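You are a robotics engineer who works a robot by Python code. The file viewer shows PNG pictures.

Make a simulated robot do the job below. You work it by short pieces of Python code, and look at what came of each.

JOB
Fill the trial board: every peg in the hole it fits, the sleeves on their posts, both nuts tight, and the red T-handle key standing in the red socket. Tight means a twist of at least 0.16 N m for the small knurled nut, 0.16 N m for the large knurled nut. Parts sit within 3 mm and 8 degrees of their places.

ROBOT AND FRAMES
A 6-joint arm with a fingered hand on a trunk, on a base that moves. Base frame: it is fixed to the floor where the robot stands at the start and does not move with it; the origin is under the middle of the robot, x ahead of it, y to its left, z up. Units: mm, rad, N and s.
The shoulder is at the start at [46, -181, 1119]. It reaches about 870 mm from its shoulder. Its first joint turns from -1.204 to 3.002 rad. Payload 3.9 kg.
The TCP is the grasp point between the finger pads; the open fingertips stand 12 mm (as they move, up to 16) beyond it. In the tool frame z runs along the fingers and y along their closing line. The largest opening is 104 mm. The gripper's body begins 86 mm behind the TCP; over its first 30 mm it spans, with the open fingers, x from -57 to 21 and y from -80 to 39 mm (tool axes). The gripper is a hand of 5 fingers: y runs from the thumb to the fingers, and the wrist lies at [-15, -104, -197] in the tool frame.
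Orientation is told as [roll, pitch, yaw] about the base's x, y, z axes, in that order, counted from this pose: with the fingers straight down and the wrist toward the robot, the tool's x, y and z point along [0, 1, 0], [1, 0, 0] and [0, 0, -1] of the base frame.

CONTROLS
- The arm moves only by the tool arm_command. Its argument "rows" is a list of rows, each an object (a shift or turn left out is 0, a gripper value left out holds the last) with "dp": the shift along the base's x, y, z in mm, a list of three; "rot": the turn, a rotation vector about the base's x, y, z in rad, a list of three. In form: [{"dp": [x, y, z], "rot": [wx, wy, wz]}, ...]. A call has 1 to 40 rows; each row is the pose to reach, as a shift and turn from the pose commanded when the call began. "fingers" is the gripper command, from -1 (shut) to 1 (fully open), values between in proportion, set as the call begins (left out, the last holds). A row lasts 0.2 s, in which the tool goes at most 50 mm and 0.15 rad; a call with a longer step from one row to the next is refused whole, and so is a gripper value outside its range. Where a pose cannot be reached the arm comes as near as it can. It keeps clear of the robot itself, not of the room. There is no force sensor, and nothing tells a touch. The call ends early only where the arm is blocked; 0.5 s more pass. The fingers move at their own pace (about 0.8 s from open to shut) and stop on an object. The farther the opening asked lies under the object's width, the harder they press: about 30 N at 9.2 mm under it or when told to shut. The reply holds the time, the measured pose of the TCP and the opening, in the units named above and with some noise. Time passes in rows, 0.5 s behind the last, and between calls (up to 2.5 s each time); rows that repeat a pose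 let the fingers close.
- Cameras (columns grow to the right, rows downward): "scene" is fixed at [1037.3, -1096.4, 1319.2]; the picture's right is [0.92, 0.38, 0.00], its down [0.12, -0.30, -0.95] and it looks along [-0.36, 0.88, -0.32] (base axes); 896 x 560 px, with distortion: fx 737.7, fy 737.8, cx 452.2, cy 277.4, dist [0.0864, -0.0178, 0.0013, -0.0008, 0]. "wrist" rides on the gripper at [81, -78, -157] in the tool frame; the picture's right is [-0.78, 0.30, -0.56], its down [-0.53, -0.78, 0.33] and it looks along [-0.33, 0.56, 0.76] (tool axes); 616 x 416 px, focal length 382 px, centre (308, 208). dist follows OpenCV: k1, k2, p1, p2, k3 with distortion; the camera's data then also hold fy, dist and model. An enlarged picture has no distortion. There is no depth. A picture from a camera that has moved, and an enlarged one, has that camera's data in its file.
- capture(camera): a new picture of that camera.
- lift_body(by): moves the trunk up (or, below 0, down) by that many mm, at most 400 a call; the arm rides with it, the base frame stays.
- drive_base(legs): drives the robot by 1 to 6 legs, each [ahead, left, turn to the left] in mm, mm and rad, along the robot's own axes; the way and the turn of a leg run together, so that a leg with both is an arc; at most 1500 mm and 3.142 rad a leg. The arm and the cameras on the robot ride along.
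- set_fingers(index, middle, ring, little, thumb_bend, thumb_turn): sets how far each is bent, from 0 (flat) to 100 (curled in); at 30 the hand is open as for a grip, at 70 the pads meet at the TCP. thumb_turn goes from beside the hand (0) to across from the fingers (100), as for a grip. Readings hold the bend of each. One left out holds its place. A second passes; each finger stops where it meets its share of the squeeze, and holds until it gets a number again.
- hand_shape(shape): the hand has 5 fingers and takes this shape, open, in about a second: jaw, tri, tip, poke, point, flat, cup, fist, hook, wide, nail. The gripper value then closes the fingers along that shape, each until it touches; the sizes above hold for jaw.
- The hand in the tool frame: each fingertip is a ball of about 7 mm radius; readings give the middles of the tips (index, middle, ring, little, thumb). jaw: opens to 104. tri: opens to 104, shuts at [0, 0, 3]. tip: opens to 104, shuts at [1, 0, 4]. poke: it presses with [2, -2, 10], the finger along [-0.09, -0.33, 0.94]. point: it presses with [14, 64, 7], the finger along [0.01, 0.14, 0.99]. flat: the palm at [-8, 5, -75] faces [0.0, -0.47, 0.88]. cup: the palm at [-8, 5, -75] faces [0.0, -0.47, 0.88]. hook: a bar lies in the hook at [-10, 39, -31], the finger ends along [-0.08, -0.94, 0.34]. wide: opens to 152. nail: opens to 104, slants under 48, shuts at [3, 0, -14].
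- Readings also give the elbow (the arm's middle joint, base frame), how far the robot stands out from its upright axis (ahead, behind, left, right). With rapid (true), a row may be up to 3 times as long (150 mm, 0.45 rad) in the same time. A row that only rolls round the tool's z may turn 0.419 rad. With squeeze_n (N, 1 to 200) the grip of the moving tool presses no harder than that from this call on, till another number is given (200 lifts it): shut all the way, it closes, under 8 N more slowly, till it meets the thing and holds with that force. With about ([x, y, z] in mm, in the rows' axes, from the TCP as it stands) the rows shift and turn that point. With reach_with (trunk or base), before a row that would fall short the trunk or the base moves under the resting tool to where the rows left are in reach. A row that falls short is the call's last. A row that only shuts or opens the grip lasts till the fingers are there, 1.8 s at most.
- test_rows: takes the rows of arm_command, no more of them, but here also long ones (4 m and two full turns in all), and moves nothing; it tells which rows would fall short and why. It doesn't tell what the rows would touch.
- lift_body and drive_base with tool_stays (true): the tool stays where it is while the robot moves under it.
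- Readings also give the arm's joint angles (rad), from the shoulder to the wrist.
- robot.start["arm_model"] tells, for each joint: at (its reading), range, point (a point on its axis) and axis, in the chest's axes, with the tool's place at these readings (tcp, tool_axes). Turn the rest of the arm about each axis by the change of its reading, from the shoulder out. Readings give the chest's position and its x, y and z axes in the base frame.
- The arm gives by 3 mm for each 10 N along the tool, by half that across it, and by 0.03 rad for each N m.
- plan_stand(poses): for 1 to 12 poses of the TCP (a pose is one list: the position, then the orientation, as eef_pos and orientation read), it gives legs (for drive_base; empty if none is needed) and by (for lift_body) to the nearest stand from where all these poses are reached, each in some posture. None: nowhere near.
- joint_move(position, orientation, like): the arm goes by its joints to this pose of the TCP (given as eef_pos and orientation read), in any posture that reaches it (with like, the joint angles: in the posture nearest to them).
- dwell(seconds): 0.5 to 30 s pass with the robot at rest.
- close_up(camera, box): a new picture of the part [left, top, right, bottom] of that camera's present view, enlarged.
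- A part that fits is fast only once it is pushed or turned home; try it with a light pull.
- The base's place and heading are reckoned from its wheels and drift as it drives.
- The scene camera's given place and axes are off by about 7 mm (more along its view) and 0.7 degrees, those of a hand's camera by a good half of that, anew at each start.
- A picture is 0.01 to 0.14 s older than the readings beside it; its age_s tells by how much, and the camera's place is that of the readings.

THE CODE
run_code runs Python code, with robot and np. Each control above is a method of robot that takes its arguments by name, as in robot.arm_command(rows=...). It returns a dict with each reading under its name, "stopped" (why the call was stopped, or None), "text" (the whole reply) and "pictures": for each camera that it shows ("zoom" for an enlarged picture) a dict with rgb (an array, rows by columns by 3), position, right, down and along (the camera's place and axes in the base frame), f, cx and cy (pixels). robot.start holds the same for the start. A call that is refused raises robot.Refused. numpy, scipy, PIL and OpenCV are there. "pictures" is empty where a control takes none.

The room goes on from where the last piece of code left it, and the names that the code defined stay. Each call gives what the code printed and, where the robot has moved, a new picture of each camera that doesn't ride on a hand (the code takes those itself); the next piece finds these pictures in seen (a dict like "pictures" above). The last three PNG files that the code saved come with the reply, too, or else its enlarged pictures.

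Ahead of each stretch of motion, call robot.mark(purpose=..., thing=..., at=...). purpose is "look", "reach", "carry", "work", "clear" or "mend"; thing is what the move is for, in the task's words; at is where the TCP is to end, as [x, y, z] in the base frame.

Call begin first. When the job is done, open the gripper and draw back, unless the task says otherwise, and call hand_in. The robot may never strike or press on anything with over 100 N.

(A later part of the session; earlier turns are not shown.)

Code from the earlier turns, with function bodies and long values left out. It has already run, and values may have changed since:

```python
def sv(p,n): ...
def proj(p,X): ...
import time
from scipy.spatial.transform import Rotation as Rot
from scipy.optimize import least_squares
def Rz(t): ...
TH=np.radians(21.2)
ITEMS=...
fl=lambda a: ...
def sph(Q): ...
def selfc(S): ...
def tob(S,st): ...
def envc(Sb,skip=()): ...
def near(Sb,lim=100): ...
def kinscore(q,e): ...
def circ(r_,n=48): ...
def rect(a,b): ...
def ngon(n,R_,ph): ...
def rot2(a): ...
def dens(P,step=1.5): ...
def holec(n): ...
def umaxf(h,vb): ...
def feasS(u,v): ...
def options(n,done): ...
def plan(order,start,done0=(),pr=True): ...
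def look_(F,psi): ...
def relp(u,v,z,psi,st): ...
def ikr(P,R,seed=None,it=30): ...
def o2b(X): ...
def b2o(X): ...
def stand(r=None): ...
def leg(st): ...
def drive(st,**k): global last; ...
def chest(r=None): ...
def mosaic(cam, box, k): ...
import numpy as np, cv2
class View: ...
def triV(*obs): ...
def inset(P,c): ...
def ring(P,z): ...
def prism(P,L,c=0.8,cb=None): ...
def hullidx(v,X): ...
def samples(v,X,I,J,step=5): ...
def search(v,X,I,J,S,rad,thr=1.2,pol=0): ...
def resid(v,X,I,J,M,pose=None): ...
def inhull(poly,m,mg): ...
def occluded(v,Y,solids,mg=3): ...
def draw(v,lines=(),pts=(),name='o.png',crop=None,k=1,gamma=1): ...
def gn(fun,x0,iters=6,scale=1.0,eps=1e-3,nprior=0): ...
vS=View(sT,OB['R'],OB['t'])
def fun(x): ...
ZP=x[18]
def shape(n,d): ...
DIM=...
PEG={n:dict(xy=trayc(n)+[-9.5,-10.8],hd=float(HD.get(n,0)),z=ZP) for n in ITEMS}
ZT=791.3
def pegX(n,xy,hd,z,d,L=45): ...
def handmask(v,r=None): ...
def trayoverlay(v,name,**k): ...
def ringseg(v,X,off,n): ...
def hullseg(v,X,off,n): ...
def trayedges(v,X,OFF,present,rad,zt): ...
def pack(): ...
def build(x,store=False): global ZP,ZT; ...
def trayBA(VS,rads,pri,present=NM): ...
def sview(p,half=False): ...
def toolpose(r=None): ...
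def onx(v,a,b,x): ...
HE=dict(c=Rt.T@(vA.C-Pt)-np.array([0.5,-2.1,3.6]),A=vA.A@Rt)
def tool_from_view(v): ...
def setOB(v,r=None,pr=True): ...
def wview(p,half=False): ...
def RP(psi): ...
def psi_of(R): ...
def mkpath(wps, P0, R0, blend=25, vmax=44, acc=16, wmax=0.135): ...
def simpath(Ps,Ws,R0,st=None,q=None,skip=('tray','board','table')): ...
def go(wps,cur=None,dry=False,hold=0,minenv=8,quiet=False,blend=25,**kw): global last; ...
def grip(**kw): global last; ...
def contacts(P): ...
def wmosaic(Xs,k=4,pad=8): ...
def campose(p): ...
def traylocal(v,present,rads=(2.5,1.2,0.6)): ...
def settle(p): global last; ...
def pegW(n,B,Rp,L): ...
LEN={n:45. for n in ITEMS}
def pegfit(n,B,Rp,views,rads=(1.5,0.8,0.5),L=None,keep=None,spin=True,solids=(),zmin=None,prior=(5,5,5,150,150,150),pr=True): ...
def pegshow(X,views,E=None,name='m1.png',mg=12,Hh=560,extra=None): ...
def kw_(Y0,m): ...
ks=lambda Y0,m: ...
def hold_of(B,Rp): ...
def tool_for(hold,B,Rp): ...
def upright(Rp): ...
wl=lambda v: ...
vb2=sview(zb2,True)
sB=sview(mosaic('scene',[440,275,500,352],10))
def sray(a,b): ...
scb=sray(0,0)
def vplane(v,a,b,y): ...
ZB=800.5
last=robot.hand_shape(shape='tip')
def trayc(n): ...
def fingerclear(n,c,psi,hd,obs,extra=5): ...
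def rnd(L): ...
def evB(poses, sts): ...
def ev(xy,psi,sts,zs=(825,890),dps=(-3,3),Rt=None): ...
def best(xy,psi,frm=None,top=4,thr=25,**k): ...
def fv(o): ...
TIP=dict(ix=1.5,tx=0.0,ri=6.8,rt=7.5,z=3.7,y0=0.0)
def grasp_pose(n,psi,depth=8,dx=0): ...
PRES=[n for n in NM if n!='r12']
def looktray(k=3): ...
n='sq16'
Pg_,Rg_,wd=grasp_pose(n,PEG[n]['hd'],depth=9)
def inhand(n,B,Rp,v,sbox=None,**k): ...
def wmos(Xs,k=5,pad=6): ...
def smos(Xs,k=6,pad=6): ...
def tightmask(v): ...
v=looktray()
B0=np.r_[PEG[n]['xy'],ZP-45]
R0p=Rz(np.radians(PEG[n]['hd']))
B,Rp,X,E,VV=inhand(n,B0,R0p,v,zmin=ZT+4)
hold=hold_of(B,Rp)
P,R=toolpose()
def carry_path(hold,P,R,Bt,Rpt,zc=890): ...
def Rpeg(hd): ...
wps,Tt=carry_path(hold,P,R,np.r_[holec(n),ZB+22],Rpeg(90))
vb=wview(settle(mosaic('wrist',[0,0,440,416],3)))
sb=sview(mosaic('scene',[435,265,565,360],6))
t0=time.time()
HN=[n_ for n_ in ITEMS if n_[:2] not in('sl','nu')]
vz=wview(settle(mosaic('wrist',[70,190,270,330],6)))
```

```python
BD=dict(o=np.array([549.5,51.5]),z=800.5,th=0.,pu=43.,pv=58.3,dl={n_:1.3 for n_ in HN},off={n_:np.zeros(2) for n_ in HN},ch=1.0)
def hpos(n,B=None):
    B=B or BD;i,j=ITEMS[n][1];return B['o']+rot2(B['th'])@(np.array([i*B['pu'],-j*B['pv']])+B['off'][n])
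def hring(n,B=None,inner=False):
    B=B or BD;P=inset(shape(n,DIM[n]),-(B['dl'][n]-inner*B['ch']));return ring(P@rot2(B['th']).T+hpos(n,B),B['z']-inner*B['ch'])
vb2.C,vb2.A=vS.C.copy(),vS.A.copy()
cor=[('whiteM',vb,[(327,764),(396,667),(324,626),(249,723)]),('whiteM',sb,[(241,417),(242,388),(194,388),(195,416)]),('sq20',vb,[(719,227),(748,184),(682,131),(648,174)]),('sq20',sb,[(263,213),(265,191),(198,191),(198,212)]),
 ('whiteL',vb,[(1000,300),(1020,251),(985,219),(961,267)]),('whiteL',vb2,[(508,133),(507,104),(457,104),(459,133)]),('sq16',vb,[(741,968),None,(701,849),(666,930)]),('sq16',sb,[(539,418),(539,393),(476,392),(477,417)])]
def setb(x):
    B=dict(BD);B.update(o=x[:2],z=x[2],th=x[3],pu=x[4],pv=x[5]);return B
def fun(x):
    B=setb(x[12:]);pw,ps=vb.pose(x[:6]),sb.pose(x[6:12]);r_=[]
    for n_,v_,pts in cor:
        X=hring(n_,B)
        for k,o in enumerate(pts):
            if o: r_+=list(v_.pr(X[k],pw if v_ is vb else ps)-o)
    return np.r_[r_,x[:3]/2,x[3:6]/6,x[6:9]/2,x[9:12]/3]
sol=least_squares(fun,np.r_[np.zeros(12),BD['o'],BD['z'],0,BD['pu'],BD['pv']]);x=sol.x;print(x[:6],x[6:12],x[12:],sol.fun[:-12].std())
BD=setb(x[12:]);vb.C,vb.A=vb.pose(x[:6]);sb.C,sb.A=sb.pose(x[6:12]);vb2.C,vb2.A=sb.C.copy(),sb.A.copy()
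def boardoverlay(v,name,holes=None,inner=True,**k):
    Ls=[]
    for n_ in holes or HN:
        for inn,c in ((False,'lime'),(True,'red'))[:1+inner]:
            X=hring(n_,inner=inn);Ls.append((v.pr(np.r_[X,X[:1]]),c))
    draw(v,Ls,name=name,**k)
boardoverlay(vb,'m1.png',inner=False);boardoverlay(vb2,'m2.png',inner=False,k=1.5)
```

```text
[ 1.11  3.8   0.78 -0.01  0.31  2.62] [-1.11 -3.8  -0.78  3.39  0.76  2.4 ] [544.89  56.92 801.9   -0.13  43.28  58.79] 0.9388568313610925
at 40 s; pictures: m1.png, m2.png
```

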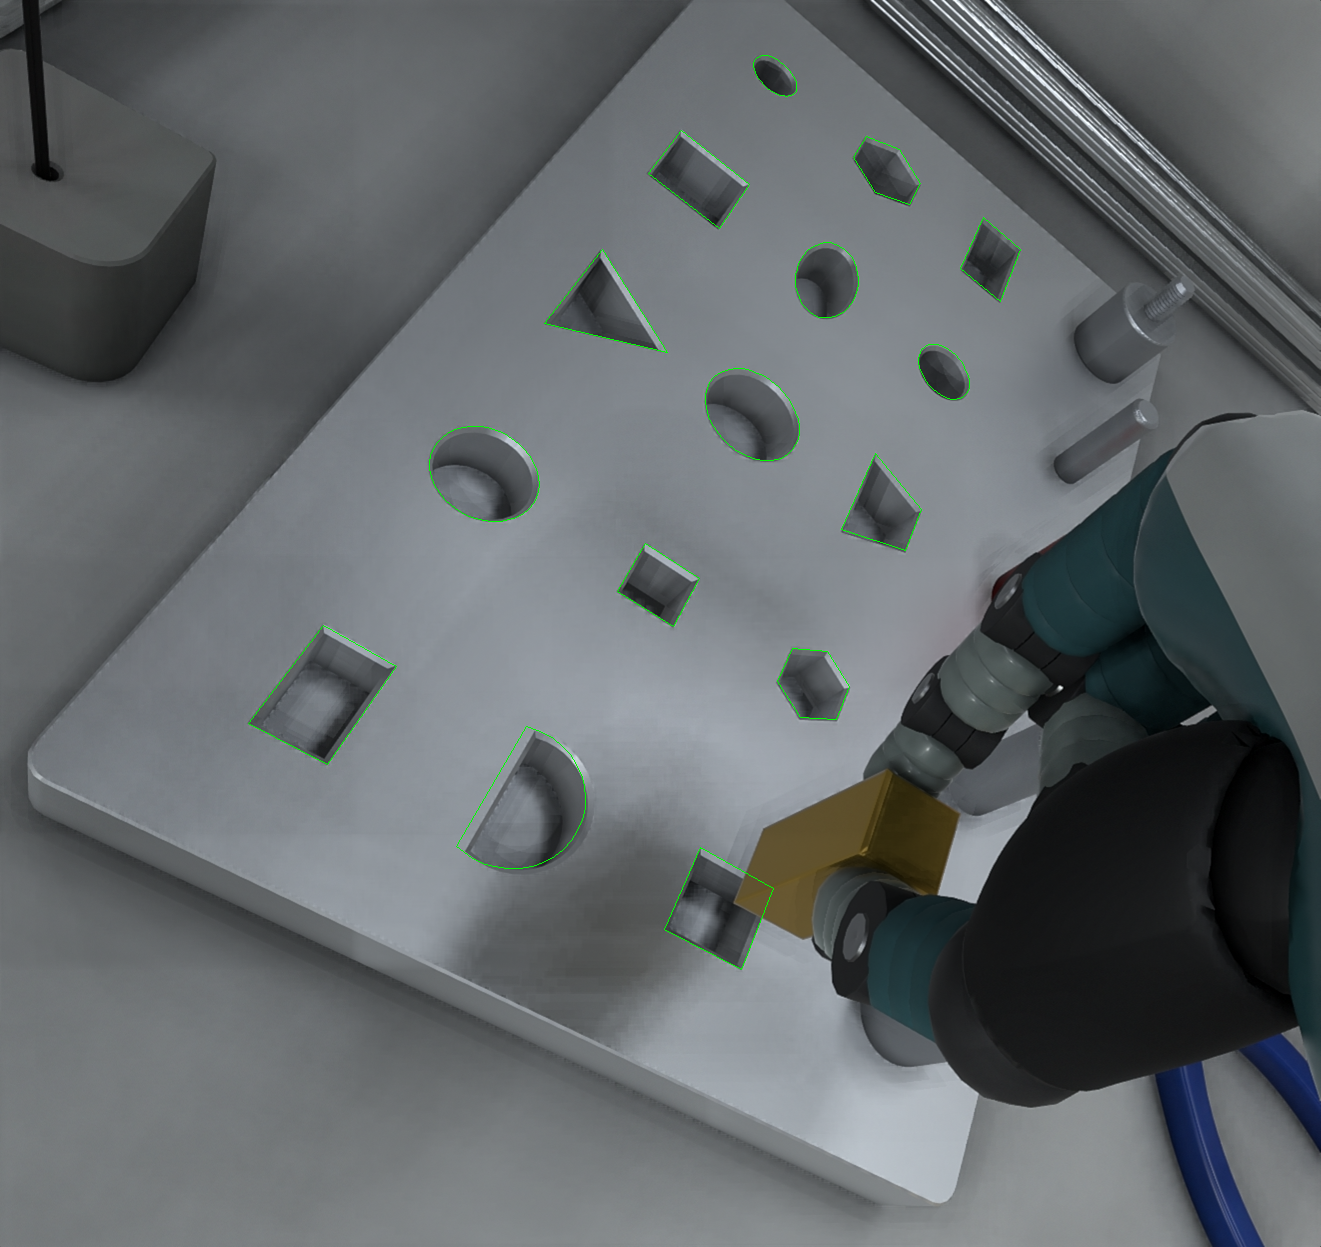

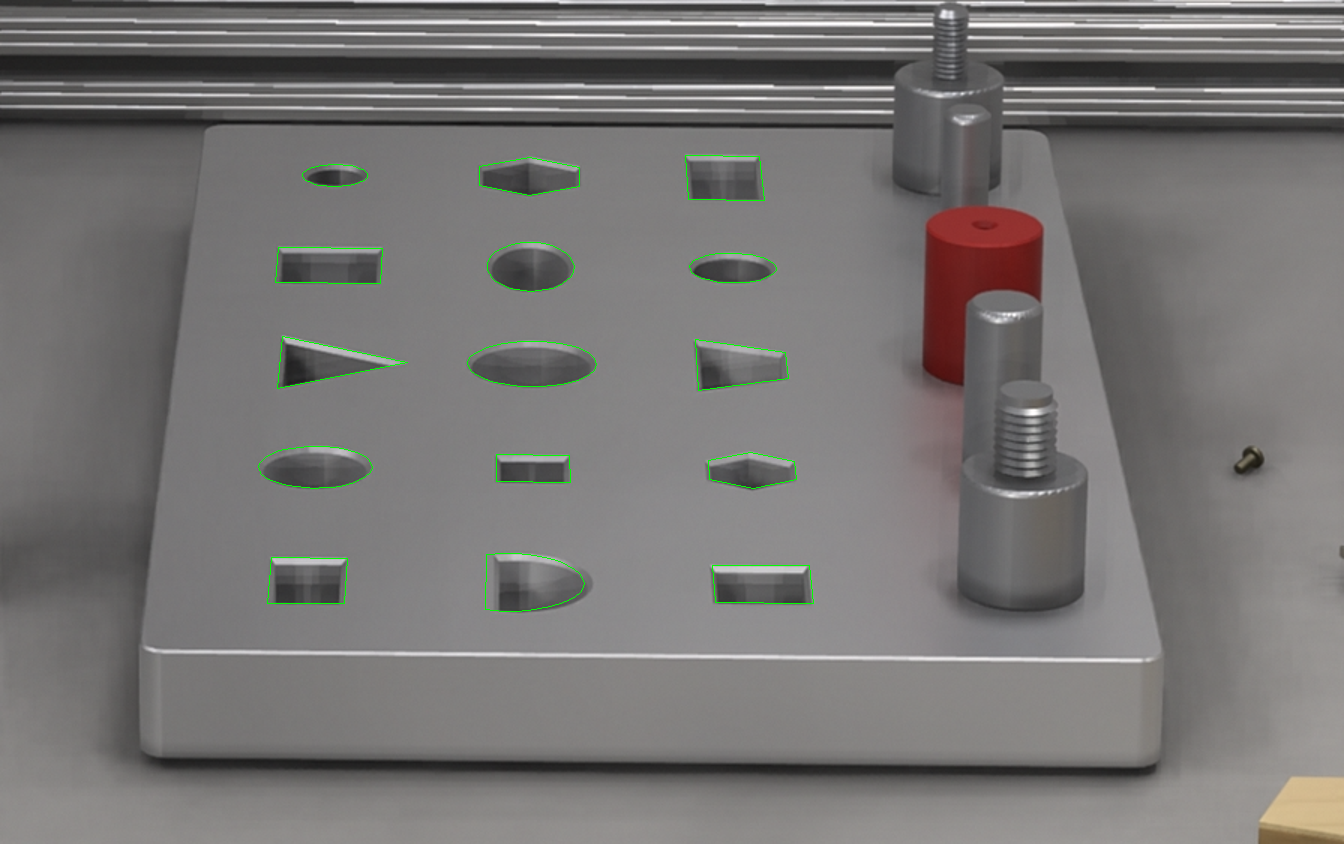

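```python
BD['off']['D']=np.array([1.7,0.]);BD['o']=BD['o'].copy()
def boardX(B=None,holes=None):
    Xs=[];OFF={};c=0
    for n_ in holes or HN:
        for inn in (False,True):
            X=hring(n_,B,inn);OFF[n_,inn]=(c,len(X));c+=len(X);Xs.append(X)
    return np.vstack(Xs),OFF
def boardedges(v,X,OFF,rad,solids=(),inner=True):
    o=[]
    for (n_,inn),(off,cnt) in OFF.items():
        if inn and not inner: continue
        I,J=ringseg(v,X,off,cnt);I,J,S=samples(v,X,I,J,4)
        if not len(I): continue
        Y=X[I]+(X[J]-X[I])*S[:,None];t=(X[J]-X[I])[:,:2];nr=np.c_[t[:,1],-t[:,0]];nr/=np.linalg.norm(nr,axis=1)[:,None]
        nr*=np.sign(((Y[:,:2]-X[off:off+cnt,:2].mean(0))*nr).sum(1))[:,None]
        d=Y-v.C;d/=np.linalg.norm(d,axis=1)[:,None];sep=(nr*d[:,:2]).sum(1)-d[:,2]   # apparent chamfer width
        ok=np.ones(len(Y),bool)
        if inn: ok&=sep>0.9
        if len(solids): ok&=~occluded(v,Y,solids,4)
        if not ok.any(): continue
        M,ok2,w_=search(v,X,I,J,S,max(rad*v.ppm(Y.mean(0)),1.5),thr=0.9);ok&=ok2
        o.append((I[ok],J[ok],M[ok],w_[ok]))
    return [np.concatenate(a) for a in zip(*o)]
def packB(): return np.r_[BD['o'],BD['z'],BD['th'],BD['pu'],BD['pv'],BD['ch'],[BD['dl'][n_] for n_ in HN],np.concatenate([BD['off'][n_] for n_ in HN])]
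def unB(x): return dict(o=x[:2].copy(),z=x[2],th=x[3],pu=x[4],pv=x[5],ch=x[6],dl={n_:x[7+i] for i,n_ in enumerate(HN)},off={n_:x[22+2*i:24+2*i].copy() for i,n_ in enumerate(HN)})
P,R=tool_from_view(vb);Xpeg=pegW('sq16',P+R@hold[0],R@hold[1],45);Xbig=Xpeg.mean(0)+(Xpeg-Xpeg.mean(0))*1.25
sb10=sview(sB.p);vz.C,vz.A=vb.C.copy(),vb.A.copy()
GR=[[vb,vz],[vb2,sb,sb10]];sb10.mask=np.zeros((sb10.h,sb10.w),bool);sb10.mask[:400,530:]=True;sb10.mask[:600,720:]=True
sb.mask=np.zeros((sb.h,sb.w),bool);sb.mask[:350,440:]=True
for g_ in GR:
    for v_ in g_[1:]: v_.C,v_.A=g_[0].C.copy(),g_[0].A.copy()
offw=np.concatenate([[1/3.,1/.05] if n_ in('D','tri','trap') else [1/.05,1/.05] for n_ in HN])
for rad in (0.7,0.45,0.35,0.3):
    X,OFF=boardX();E=[[boardedges(v_,X,OFF,rad,[Xbig] if g_ is GR[0] else ()) for v_ in g_] for g_ in GR];xm=packB()
    def fun(x):
        X,_=boardX(unB(x[12:]));r_=[];pp=[]
        for i,g_ in enumerate(GR):
            C,A=g_[0].pose(x[6*i:6*i+6])
            for v_,(I,J,M,w_) in zip(g_,E[i]): r_.append(resid(v_,X,I,J,M,(C,A))*w_/0.6)
            C0,A0=(vb.C0,vb.A0) if i==0 else (vS.C,vS.A)
            pp.append(np.r_[(C-C0)/(1.5,4)[i],Rot.from_matrix(A.T@A0).as_rotvec()*1000/(6,3)[i]])
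        return np.concatenate(r_+pp+[x[34:]*offw,[(x[16]-43)/0.01]])
    x,sd=gn(fun,np.r_[np.zeros(12),xm],2,1.2,nprior=43);r_=fun(x)[:-43]*.6;BD=unB(x[12:])
    for i,g_ in enumerate(GR):
        C,A=g_[0].pose(x[6*i:6*i+6])
        for v_ in g_: v_.C,v_.A=C.copy(),A.copy()
    print(rad,len(r_),np.median(np.abs(r_)).round(3),packB()[:7])
print({k:round(a,2) for k,a in BD['dl'].items()});print({k:a.round(2).tolist() for k,a in BD['off'].items()})
print('wrist',vb.C-vb.C0,Rot.from_matrix(vb.A.T@vb.A0).as_rotvec()*1000,'scene',vb2.C-vS.C,Rot.from_matrix(vb2.A.T@vS.A).as_rotvec()*1000)
boardoverlay(vz,'m1.png');boardoverlay(sb10,'m2.png',k=1.3);print(time.time()-t0)
```

```text
0.7 3839 0.115 [545.41  48.58 802.43  -0.24  43.    57.97   1.02]
0.45 3867 0.097 [545.45  48.57 802.4   -0.24  43.    57.96   1.02]
0.35 3855 0.096 [545.45  48.58 802.4   -0.24  43.    57.97   1.02]
0.3 3855 0.096 [545.45  48.58 802.4   -0.24  43.    57.97   1.02]
{'r12': np.float64(1.2), 'hexL': np.float64(1.43), 'whiteL': np.float64(1.1), 'sq20': np.float64(1.37), 'oval': np.float64(1.23), 'r16': np.float64(1.17), 'tri': np.float64(1.27), 'r24': np.float64(1.24), 'trap': np.float64(1.31), 'r20': np.float64(1.26), 'sq12': np.float64(1.29), 'hexS': np.float64(1.53), 'whiteM': np.float64(1.29), 'D': np.float64(1.38), 'sq16': np.float64(1.29)}
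{'r12': [-0.0, 0.01], 'hexL': [-0.02, -0.01], 'whiteL': [0.08, -0.01], 'sq20': [-0.0, 0.0], 'oval': [-0.03, 0.01], 'r16': [-0.03, 0.01], 'tri': [-0.02, 0.02], 'r24': [-0.02, -0.02], 'trap': [-0.0, -0.02], 'r20': [0.01, -0.0], 'sq12': [0.01, 0.01], 'hexS': [-0.02, -0.01], 'whiteM': [0.03, -0.0], 'D': [1.92, 0.0], 'sq16': [0.0, 0.0]}
wrist [ 0.34  0.13 -0.34] [-3.39 -3.5   0.12] scene [-2.43 -0.95  2.42] [-0.83 -0.19  1.53]
80.4169397354126
at 40 s; pictures: m1.png, m2.png
```

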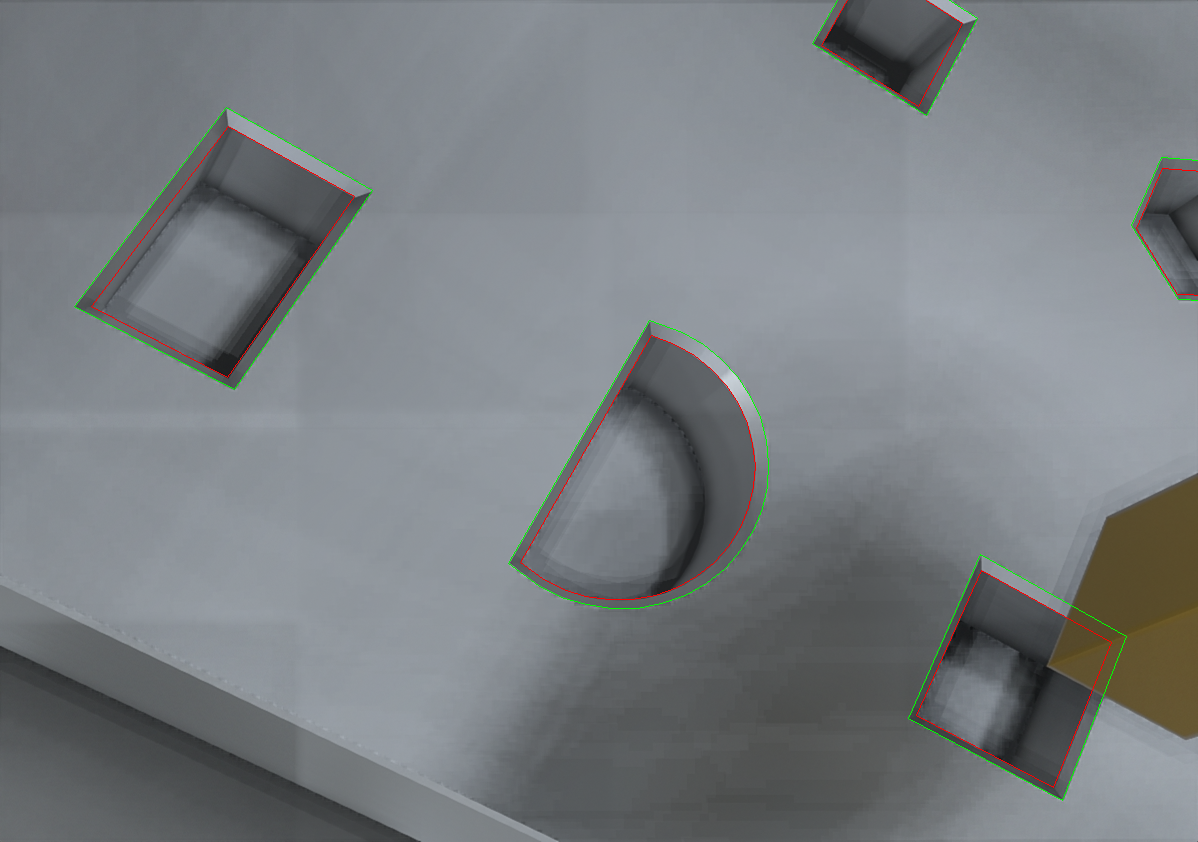

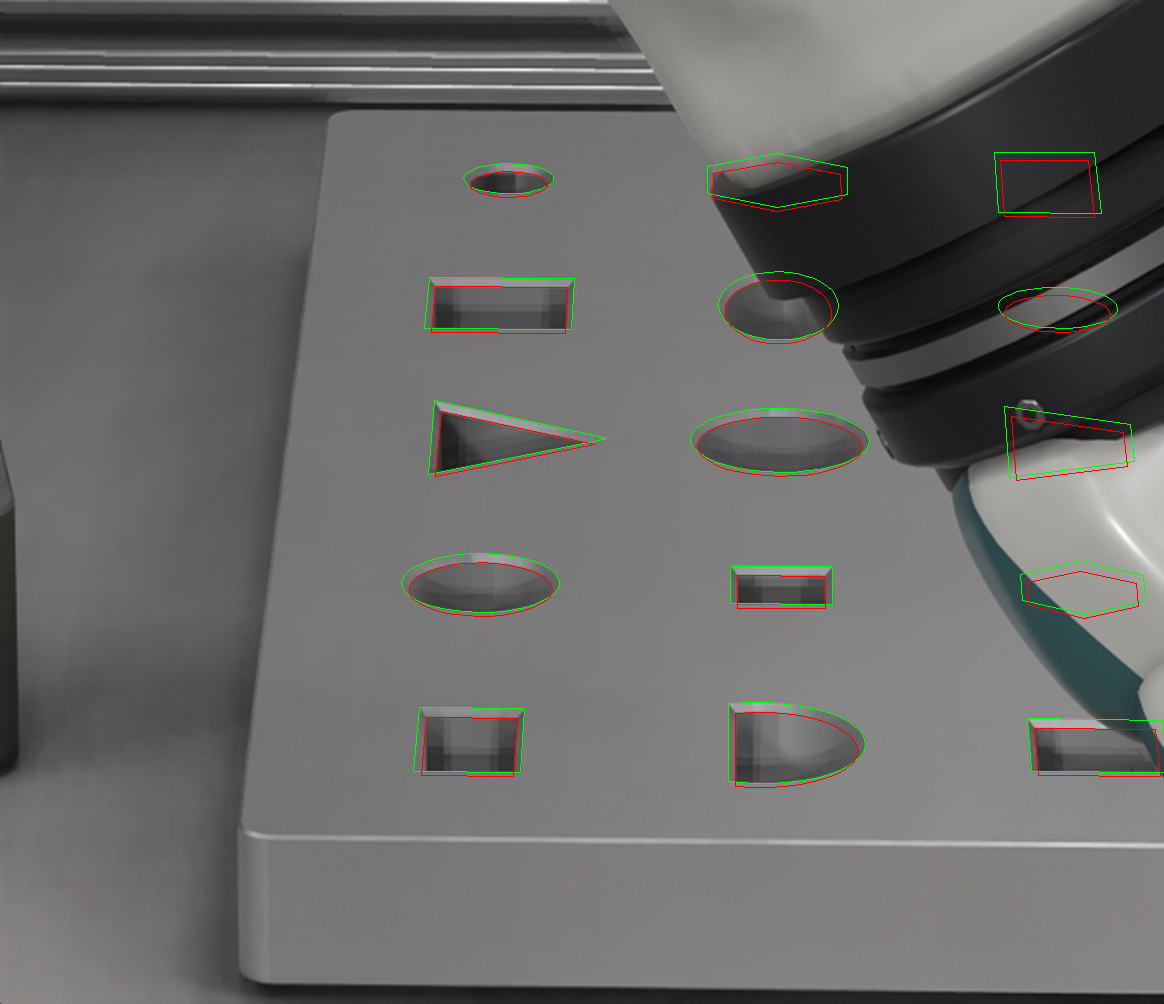

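```python
for n_,d_ in dict(hexL=[20],hexS=[15],sq20=[20],whiteL=[14,26],trap=[16,14,26],D=[13,3]).items(): DIM[n_]=d_
BD['dl']={n_:1.27 for n_ in HN};BD['dl']['r12']=BD['dl']['r16']=1.22
for n_ in HN:
    if n_!='D':BD['off'][n_]=np.zeros(2)
ZB=BD['z'];SCN=dict(tray=(vS.C.copy(),vS.A.copy()),board=(vb2.C.copy(),vb2.A.copy()))
def sview(p,half=False,where=None):
    v=View(p,Rz(-TH),np.zeros(3),half);where=where or ('board' if toolpose()[0][1]>-300 else 'tray');v.C,v.A=[a.copy() for a in SCN[where]];return v
cx_=hring('whiteM',inner=True)[2];o,d=vz.ray(205,184);t=((cx_[:2]-o[:2])@d[:2])/(d[:2]@d[:2]);print('floor',o+t*d,cx_,'depth',ZB-(o+t*d)[2])
setOB(vb);P,R=toolpose()
B,Rp,X,E,VV=inhand(n,P+R@hold[0],R@hold[1],vb,rads=(2.5,1.2,.6,.4));pegshow(X,VV,E,Hh=700);print(hold[0],hold_of(B,Rp)[0],hpos(n))
for L_ in (44,45,46): pegfit(n,B,Rp,VV,L=L_,keep=[None,lambda Y0,m:Y0[:,2]<20])
```

```text
floor [ 538.78 -172.93  786.13] [ 538.25 -173.01  801.38] depth 16.278729111655707
tool [ 632.45 -183.13  863.62] shift [ 0.89 -0.39 -0.34] dyaw(mrad) 0.1 tilt vs reading [-3.39 -3.5 ] tilt [ 2.52 33.05]
peg [ 632.3  -181.89  823.91] axis [14.43  6.69] hd 90.41 n [135, 52] med [0.23, 0.38] sd [0.02 0.03 0.05 0.92 0.74 2.01]
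[-0.11 -0.03 39.3 ] [ 0.11 -0.22 39.73] [ 630.46 -183.65]
peg [ 632.28 -181.88  823.79] axis [31.23 26.78] hd 90.0 n [135, 47] med [0.29, 0.59] sd [0.02 0.03 0.06 1.02 0.84 2.16]
peg [ 632.32 -181.87  823.87] axis [14.88  7.  ] hd 90.38 n [136, 48] med [0.21, 0.34] sd [0.02 0.03 0.06 0.92 0.73 2.03]
peg [ 632.37 -181.84  823.88] axis [ -1.16 -10.83] hd 90.55 n [136, 45] med [0.15, 0.27] sd [0.02 0.02 0.05 0.83 0.67 1.83]
at 40 s; pictures: m1.png
```

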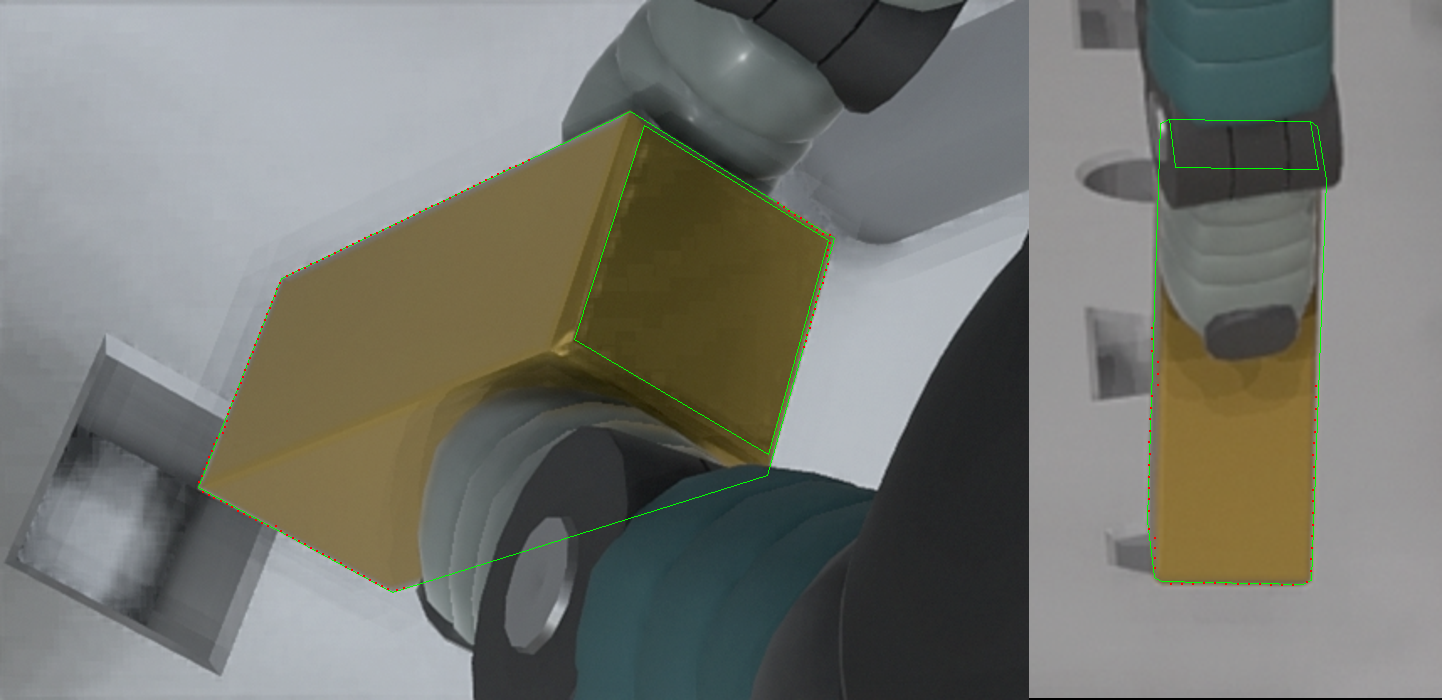

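```python
for L_ in (46.5,47): pegfit(n,B,Rp,VV,L=L_,keep=[None,lambda Y0,m:Y0[:,2]<20])
LEN={n_:46. for n_ in ITEMS};DEP=16.
B,Rp,X,E=pegfit(n,B,Rp,VV,keep=[None,lambda Y0,m:Y0[:,2]<20]);hold=hold_of(B,Rp)
PLACED={}
def placedX(): return [pegW(m,np.r_[hpos(m),ZB-DEP],Rpeg(BD['th']),46) for m in PLACED if m in HN]
def cylX(c,r_,z0,z1): return np.vstack([ring(circ(r_,24)+c,z0),ring(circ(r_,24)+c,z1)])
def fixedX(): return [cylX(hpos('r12')+rot2(BD['th'])@[135,-58*j],r_,ZB,ZB+h_) for j,r_,h_ in ((0,14,42),(1,10,40),(2,13,36),(3,12,40),(4,16,42))]
def boardlocal(v,extra=(),rads=(3,1.5,.7,.4,.3)):
    holes=[m for m in HN if m not in PLACED];sol=placedX()+fixedX()+list(extra)
    X,OFF=boardX(holes=HN)
    for rad in rads:
        # filled holes: only the outer rim of the chamfer
        I,J,M,w_=boardedges(v,X,{k:a for k,a in OFF.items() if not(k[1] and (rad>.5 or k[0] in PLACED))},rad,sol)
        Xa=X
        if PLACED:
            for i_,Xp in enumerate(placedX()):
                a,b_=hullseg(v,Xp,0,len(Xp));a,b_,S=samples(v,Xp,a,b_,6)
                if not len(a): continue
                Y=Xp[a]+(Xp[b_]-Xp[a])*S[:,None];ok=(Y[:,2]>ZB+3)&~occluded(v,Y,[s_ for k,s_ in enumerate(sol) if k!=i_],4)
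                M2,ok2,w2_=search(v,Xp,a,b_,S,max(rad,.6)*v.ppm(Y.mean(0)));ok&=ok2
                I=np.r_[I,a[ok]+len(Xa)];J=np.r_[J,b_[ok]+len(Xa)];M=np.r_[M,M2[ok]];w_=np.r_[w_,w2_[ok]*(1 if rad>1 else .25)];Xa=np.r_[Xa,Xp]
        x,sd=gn(lambda d:resid(v,Xa,I,J,M,v.pose(d))*w_/0.6,np.zeros(6),4,max(1.2,rad*2));v.C,v.A=v.pose(x)
    r_=resid(v,Xa,I,J,M);print('board fit n',len(r_),'med',np.median(np.abs(r_)).round(2),'in',(np.abs(r_)<1).mean().round(2),'sd',sd[:3].round(2));v.E=M
def lookboard(n=None,hold=None,k=3,rads=(3,1.5,.7,.4,.3)):
    v=wview(settle(mosaic('wrist',[0,0,440,416],k)));ex=[]
    if hold is not None:
        P,R=toolpose();Xp=pegW(n,P+R@hold[0],R@hold[1],LEN[n]);ex=[Xp.mean(0)+(Xp-Xp.mean(0))*1.25]
    boardlocal(v,ex,rads);setOB(v);return v
def measure(n,hold,name='m1.png',zmin=None,rads=(2,1,.6,.4)):
    v=lookboard(n,hold);P,R=toolpose()
    B,Rp,X,E,VV=inhand(n,P+R@hold[0],R@hold[1],v,rads=rads,solids=placedX()+(fixedX() if n in HN else []),zmin=zmin)
    hx=lambda v_:[(v_.pr(np.r_[hring(n),hring(n)[:1]]),'cyan')] if n in HN else []
    pegshow(X,VV,E,name,extra=hx,Hh=520,mg=6);h=hold_of(B,Rp)
    print('off hole',B[:2]-hpos(n),'height',round(B[2]-ZB,2),'hold',h[0],'slip',h[0]-hold[0]);return B,Rp,h
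hdT=90+BD['th']
go([tool_for(hold,np.r_[hpos(n),ZB+2.5],Rpeg(hdT))+(10,)],hold=1)
B,Rp,hold=measure(n,hold)
```

```text
peg [ 632.41 -181.79  823.84] axis [ -8.52 -19.3 ] hd 90.61 n [137, 45] med [0.15, 0.24] sd [0.02 0.02 0.06 0.81 0.66 1.8 ]
peg [ 632.45 -181.75  823.81] axis [-15.75 -27.43] hd 90.64 n [137, 45] med [0.18, 0.28] sd [0.02 0.03 0.06 0.81 0.67 1.79]
peg [ 632.37 -181.84  823.88] axis [ -1.16 -10.83] hd 90.55 n [136, 45] med [0.15, 0.27] sd [0.02 0.02 0.05 0.83 0.67 1.83]
3 rows {'err': np.float64(0.0), 'env': 85, 'near': {}, 'bellows': 87, 'smin': 69, 'lim': np.float64(0.47), 'q': array([ 0.41,  0.5 ,  0.  ,  1.21,  1.11, -1.52, -1.36])} every row is in reach
t 40.9 tool [ 633.65 -183.35  843.25] psi 89.02 err [ 3.07  1.16 -1.41] open 14.1
board fit n 1178 med 0.12 in 0.98 sd [0.06 0.03 0.06]
tool [ 631.25 -184.53  844.07] shift [-1.29  0.33 -0.39] dyaw(mrad) 1.7 tilt vs reading [-0.74 -4.11] tilt [ 0.36 26.06]
peg [ 631.19 -183.44  803.91] axis [5.09 3.29] hd 89.59 n [137, 52] med [0.13, 0.42] sd [0.03 0.03 0.07 0.89 0.74 1.84]
off hole [0.73 0.21] height 1.51 hold [-0.1   0.02 40.17] slip [-0.14  0.17  0.41]
at 41 s; pictures: scene, m1.png
```

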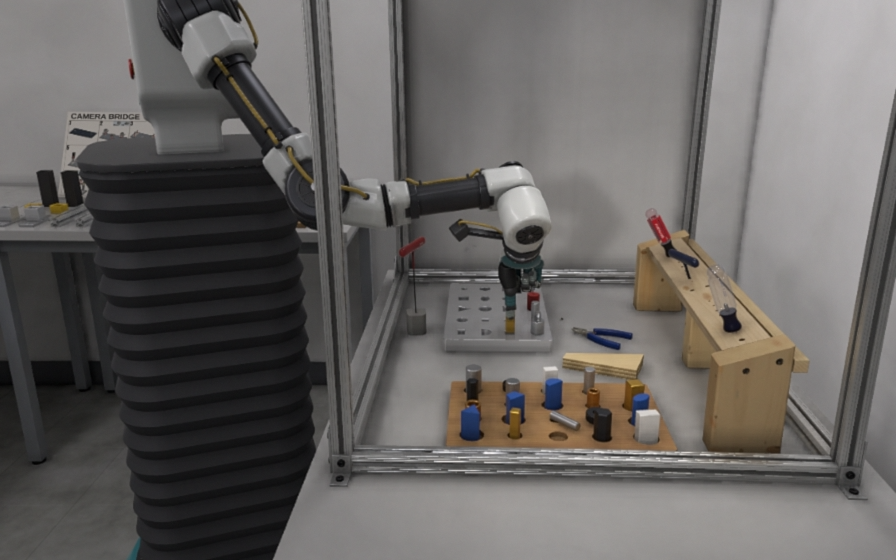

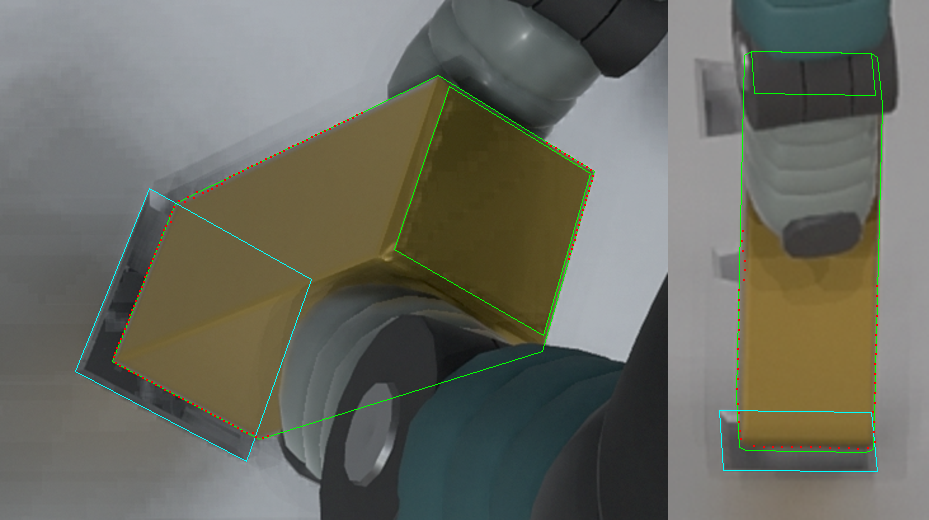

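```python
def insert(n,hold,hdT,B,press=0.8,sp=6):
    Rp=Rpeg(hdT);h=B[2]-ZB
    T1=tool_for(hold,np.r_[hpos(n),ZB+min(h,0.8)],Rp);T2=tool_for(hold,np.r_[hpos(n),ZB-DEP-press],Rp)
    P,R=toolpose();return go([T1+(3,),T2+(sp,)],blend=1)
robot.mark(purpose='work',thing='16 mm square peg',at=fl(b2o(tool_for(hold,np.r_[hpos(n),ZB-DEP],Rpeg(hdT))[0])))
insert(n,hold,hdT,B)
B,Rp,hold2=measure(n,hold,zmin=ZB+2)
```

```text
4 rows {'err': np.float64(0.0), 'env': 77, 'near': {}, 'bellows': 84, 'smin': 64, 'lim': np.float64(0.49), 'q': array([ 0.43,  0.48,  0.  ,  1.13,  1.1 , -1.49, -1.42])} every row is in reach
t 42.1 tool [ 631.81 -183.03  825.95] psi 89.29 err [1.5  1.84 0.19] open 14.1
board fit n 1191 med 0.14 in 0.98 sd [0.05 0.02 0.05]
tool [ 630.53 -185.11  826.13] shift [-0.5  -1.47  0.62] dyaw(mrad) 0.1 tilt vs reading [-2.96 -3.08] tilt [ 8.59 27.33]
peg [ 631.18 -183.25  785.06] axis [-1.36 -2.45] hd 90.36 n [45, 6] med [0.09, 0.18] sd [ 0.29  0.33  0.42 14.77 13.05  7.06]
off hole [0.72 0.4 ] height -17.34 hold [-0.42  0.62 41.11] slip [-0.32  0.61  0.94]
at 42 s; pictures: scene, m1.png
```

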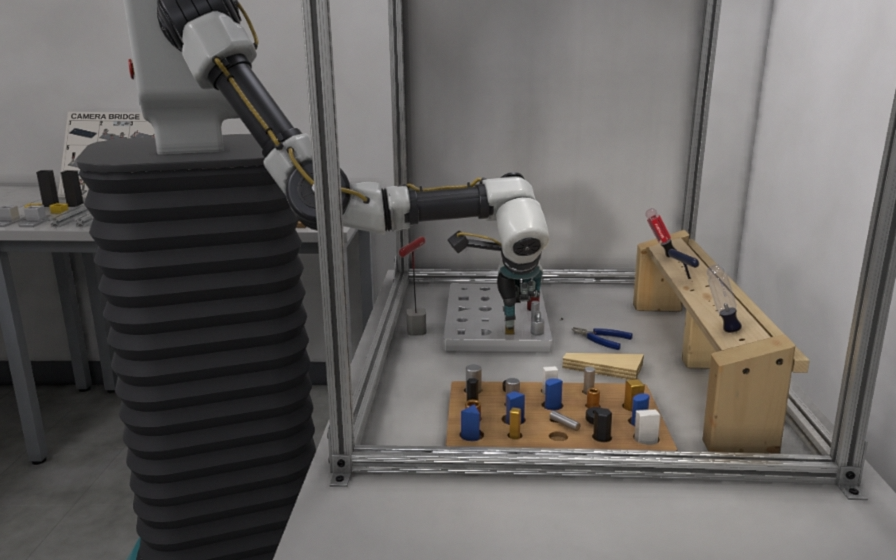

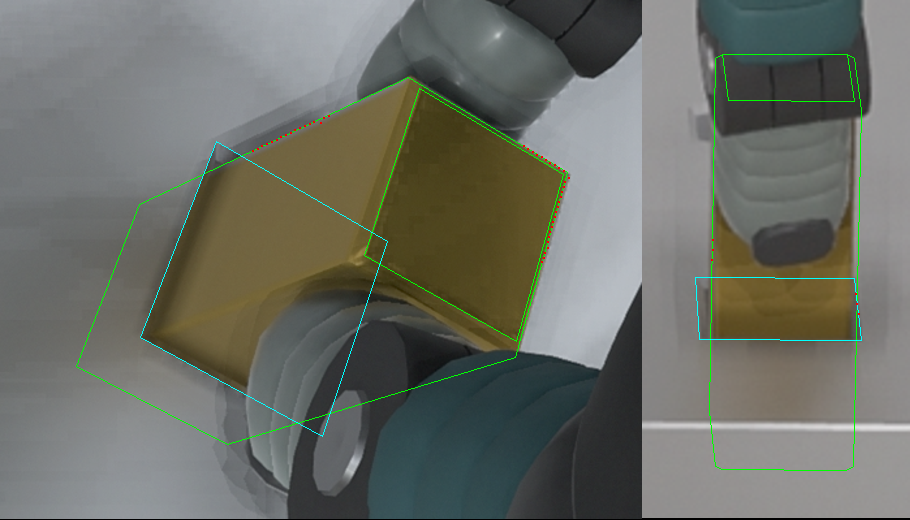

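```python
def release(n,wd,up=22,extra=9):
    global last
    P,R=toolpose();robot.mark(purpose='clear',thing=NAME[n],at=fl(b2o(P+[0,0,up])))
    grip(fingers=fv(wd+extra))
NAME=dict(r12='12 mm round peg',r16='16 mm round peg',r20='20 mm round peg',r24='24 mm round peg',hexL='large hex peg',hexS='small hex peg',whiteL='large white peg',whiteM='small white peg',sq20='20 mm square peg',sq16='16 mm square peg',sq12='12 mm square peg',oval='oval peg',tri='triangular peg',trap='trapezoid peg',D='D-shaped peg',slS='small sleeve',slL='large sleeve',nutS='small knurled nut',nutL='large knurled nut')
release(n,16)
def seatcheck(n,hdT,name='m1.png'):
    X=pegW(n,np.r_[hpos(n),ZB-DEP],Rpeg(hdT),46);v=lookboard(n,hold_of(np.r_[hpos(n),ZB-DEP],Rpeg(hdT)))
    vw=wmos(X,5);vw.C,vw.A=v.C.copy(),v.A.copy();tightmask(vw)
    B,Rp,X,E=pegfit(n,np.r_[hpos(n),ZB-DEP],Rpeg(hdT),[vw],rads=(2,1,.5),zmin=ZB+1,prior=(.15,.15,10,8,8,15),solids=placedX(),spin=n[0]!='r');pegshow(X,[vw],E,name,Hh=400)
    print('top above board',round(B[2]+46-ZB,2));return B[2]+46-ZB
seatcheck(n,hdT)
```

```text
t 43.4 open 25.4 [60.0, 96.0, 96.0, 98.0, 60.0, 100.0] [[0.5, 18.8, 3.8], [-8.0, -2.8, -52.3], [-0.1, -19.8, 2.7]] None
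board fit n 1179 med 0.14 in 0.98 sd [0.05 0.02 0.05]
tool [ 630.62 -184.93  826.13] shift [0.07 0.03 0.01] dyaw(mrad) -0.1 tilt vs reading [-3.01 -3.37] tilt [ 8.98 27.  ]
peg [ 630.81 -183.49  784.2 ] axis [20.98 18.75] hd 90.17 n [91] med [0.3] sd [0.09 0.12 0.18 2.93 3.05 3.13]
top above board 27.79
at 43 s; pictures: scene, m1.png
```

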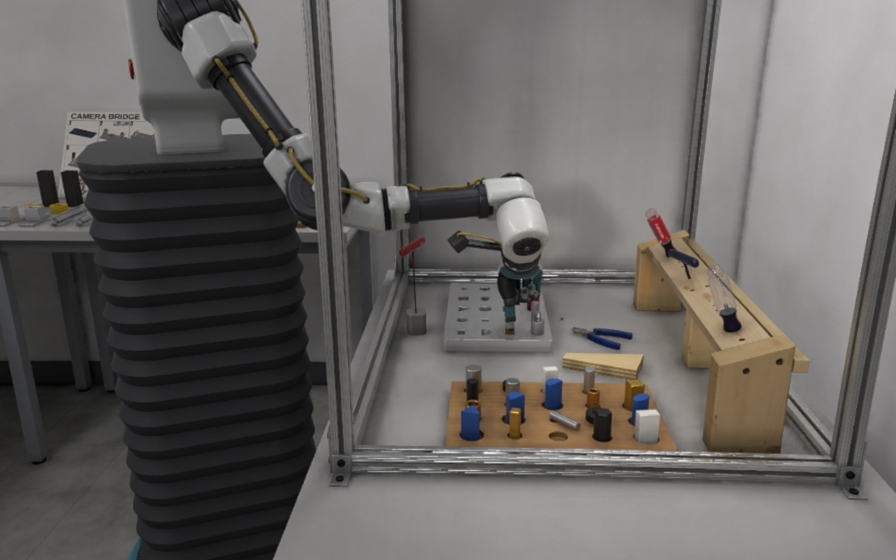

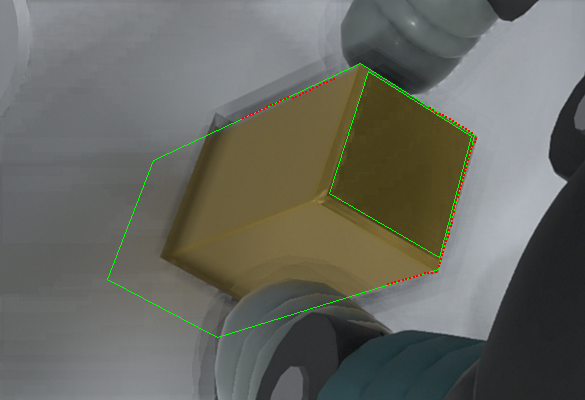

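```python
PLACED[n]=hdT
def reach(n,psi,depth=9,extra=11,zc=868,via=(),**k):
    Pg_,Rg_,wd=grasp_pose(n,psi,depth);P,R=toolpose()
    robot.mark(purpose='reach',thing=NAME[n],at=fl(b2o(Pg_)))
    wps=([(np.r_[P[:2],zc],R)] if P[2]<zc-8 else [])+list(via)+[(np.r_[Pg_[:2],zc],Rg_),(Pg_+[0,0,25],Rg_,20)]
    go(wps,fingers=fv(wd+extra),**k);return wd
def pick(n,psi,depth=9,sq=10,dx=0,check=True):
    v=looktray()
    # refresh the peg's own place
    B0=np.r_[PEG[n]['xy'],PEG[n]['z']-LEN[n]];R0p=Rpeg(PEG[n]['hd']);tightmask(v)
    B,Rp,X,E=pegfit(n,B0,R0p,[v],rads=(1,.6,.4),zmin=ZT+3,prior=(2,2,.05,1,1,50),spin=n[0]!='r' and n[:2] not in('sl','nu'),pr=False,solids=[pegX(m,PEG[m]['xy'],PEG[m]['hd'],PEG[m]['z'],DIM[m],38) for m in PRES if m!=n])
    dh=(np.degrees(np.arctan2(Rp[1,0],Rp[0,0]))-PEG[n]['hd']+180)%360-180;print('peg moved by',B[:2]-B0[:2],round(dh,2),'n',len(E[0][0]))
    assert np.abs(B[:2]-B0[:2]).max()<1.5 and abs(dh)<4
    PEG[n]['xy']=(B[:2]+B0[:2])/2;PEG[n]['hd']+=dh/2
    Pg_,Rg_,wd=grasp_pose(n,psi+dh/2,depth,dx);P,R=toolpose()
    go([(Pg_+[0,0,14],Rg_,10),(Pg_,Rg_,9)],quiet=True,blend=4)
    grip(fingers=-1,squeeze_n=sq);PRES.remove(n)
    v=looktray();B,Rp,X,E,VV=inhand(n,np.r_[PEG[n]['xy'],PEG[n]['z']-LEN[n]],Rpeg(PEG[n]['hd']),v,zmin=ZT+3,rads=(2,1,.5),prior=(1,1,.5,60,60,100),solids=[pegX(m,PEG[m]['xy'],PEG[m]['hd'],PEG[m]['z'],DIM[m],PEG[m]['z']-ZT) for m in PRES]);pegshow(X,VV,E,Hh=480,mg=8)
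    h=hold_of(B,Rp);print('hold',h[0],'tool err',toolpose()[0]-Pg_);return h
n='whiteM';psi=PEG[n]['hd']-90
wd=reach(n,psi)
s_=sview(mosaic('scene',[490,295,550,345],8),where='board');X=pegW('sq16',np.r_[hpos('sq16'),ZB-DEP],Rpeg(hdT),46)
B,Rp,X,E=pegfit('sq16',np.r_[hpos('sq16'),ZB-DEP],Rpeg(hdT),[s_],rads=(2.5,1,.5),zmin=ZB+1,prior=(.15,.15,10,8,8,15));pegshow(X,[s_],E,'m2.png');print('top',B[2]+46-ZB)
hold=pick(n,psi)
```

```text
14 rows {'err': np.float64(0.0), 'env': 84, 'near': {}, 'bellows': 87, 'smin': 63, 'lim': np.float64(0.48), 'q': array([ 0.15,  0.77,  0.  ,  1.25,  0.82, -0.84, -0.1 ])} every row is in reach
t 46.9 tool [ 688.97 -392.23  850.48] psi 11.83 err [ 2.23 -0.33  0.1 ] open 32.7
peg [ 630.59 -183.65  786.19] axis [0.45 0.4 ] hd 89.01 n [82] med [0.09] sd [0.06 0.15 0.11 7.95 1.82 2.31]
top 29.7832573700407
tray fit n 148 med 0.35 in 0.84
tool [ 688.87 -392.34  849.01] shift [ 1.96 -0.39 -0.08] dyaw(mrad) -2.8 tilt vs reading [-3.08  1.62] tilt [-1.13  0.76]
peg moved by [-0.01  0.04] 0.49 n 68
t 47.9 tool [ 687.79 -392.71  825.2 ] psi 11.84 err [ 1.05 -0.82 -0.19] open 32.7
t 49.4 open 14.0 [64.0, 96.0, 98.0, 100.0, 64.0, 100.0] [[0.0, 12.7, 3.9], [-8.9, -2.8, -52.1], [0.3, -15.5, 1.7]] None
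tray fit n 73 med 0.3 in 0.81
tool [ 687.72 -392.41  821.06] shift [ 1.46 -0.75 -4.81] dyaw(mrad) -2.3 tilt vs reading [-27.05 -18.84] tilt [ 20.1  -32.49]
peg [ 686.04 -392.92  785.09] axis [-31.59  45.52] hd 103.43 n [56, 6] med [0.07, 0.39] sd [ 0.23  0.13  0.43  7.21 13.34  7.66]
hold [ 0.04 -1.75 35.96] tool err [ 0.98 -0.53 -4.33]
at 49 s; pictures: scene, m2.png, m1.png
```

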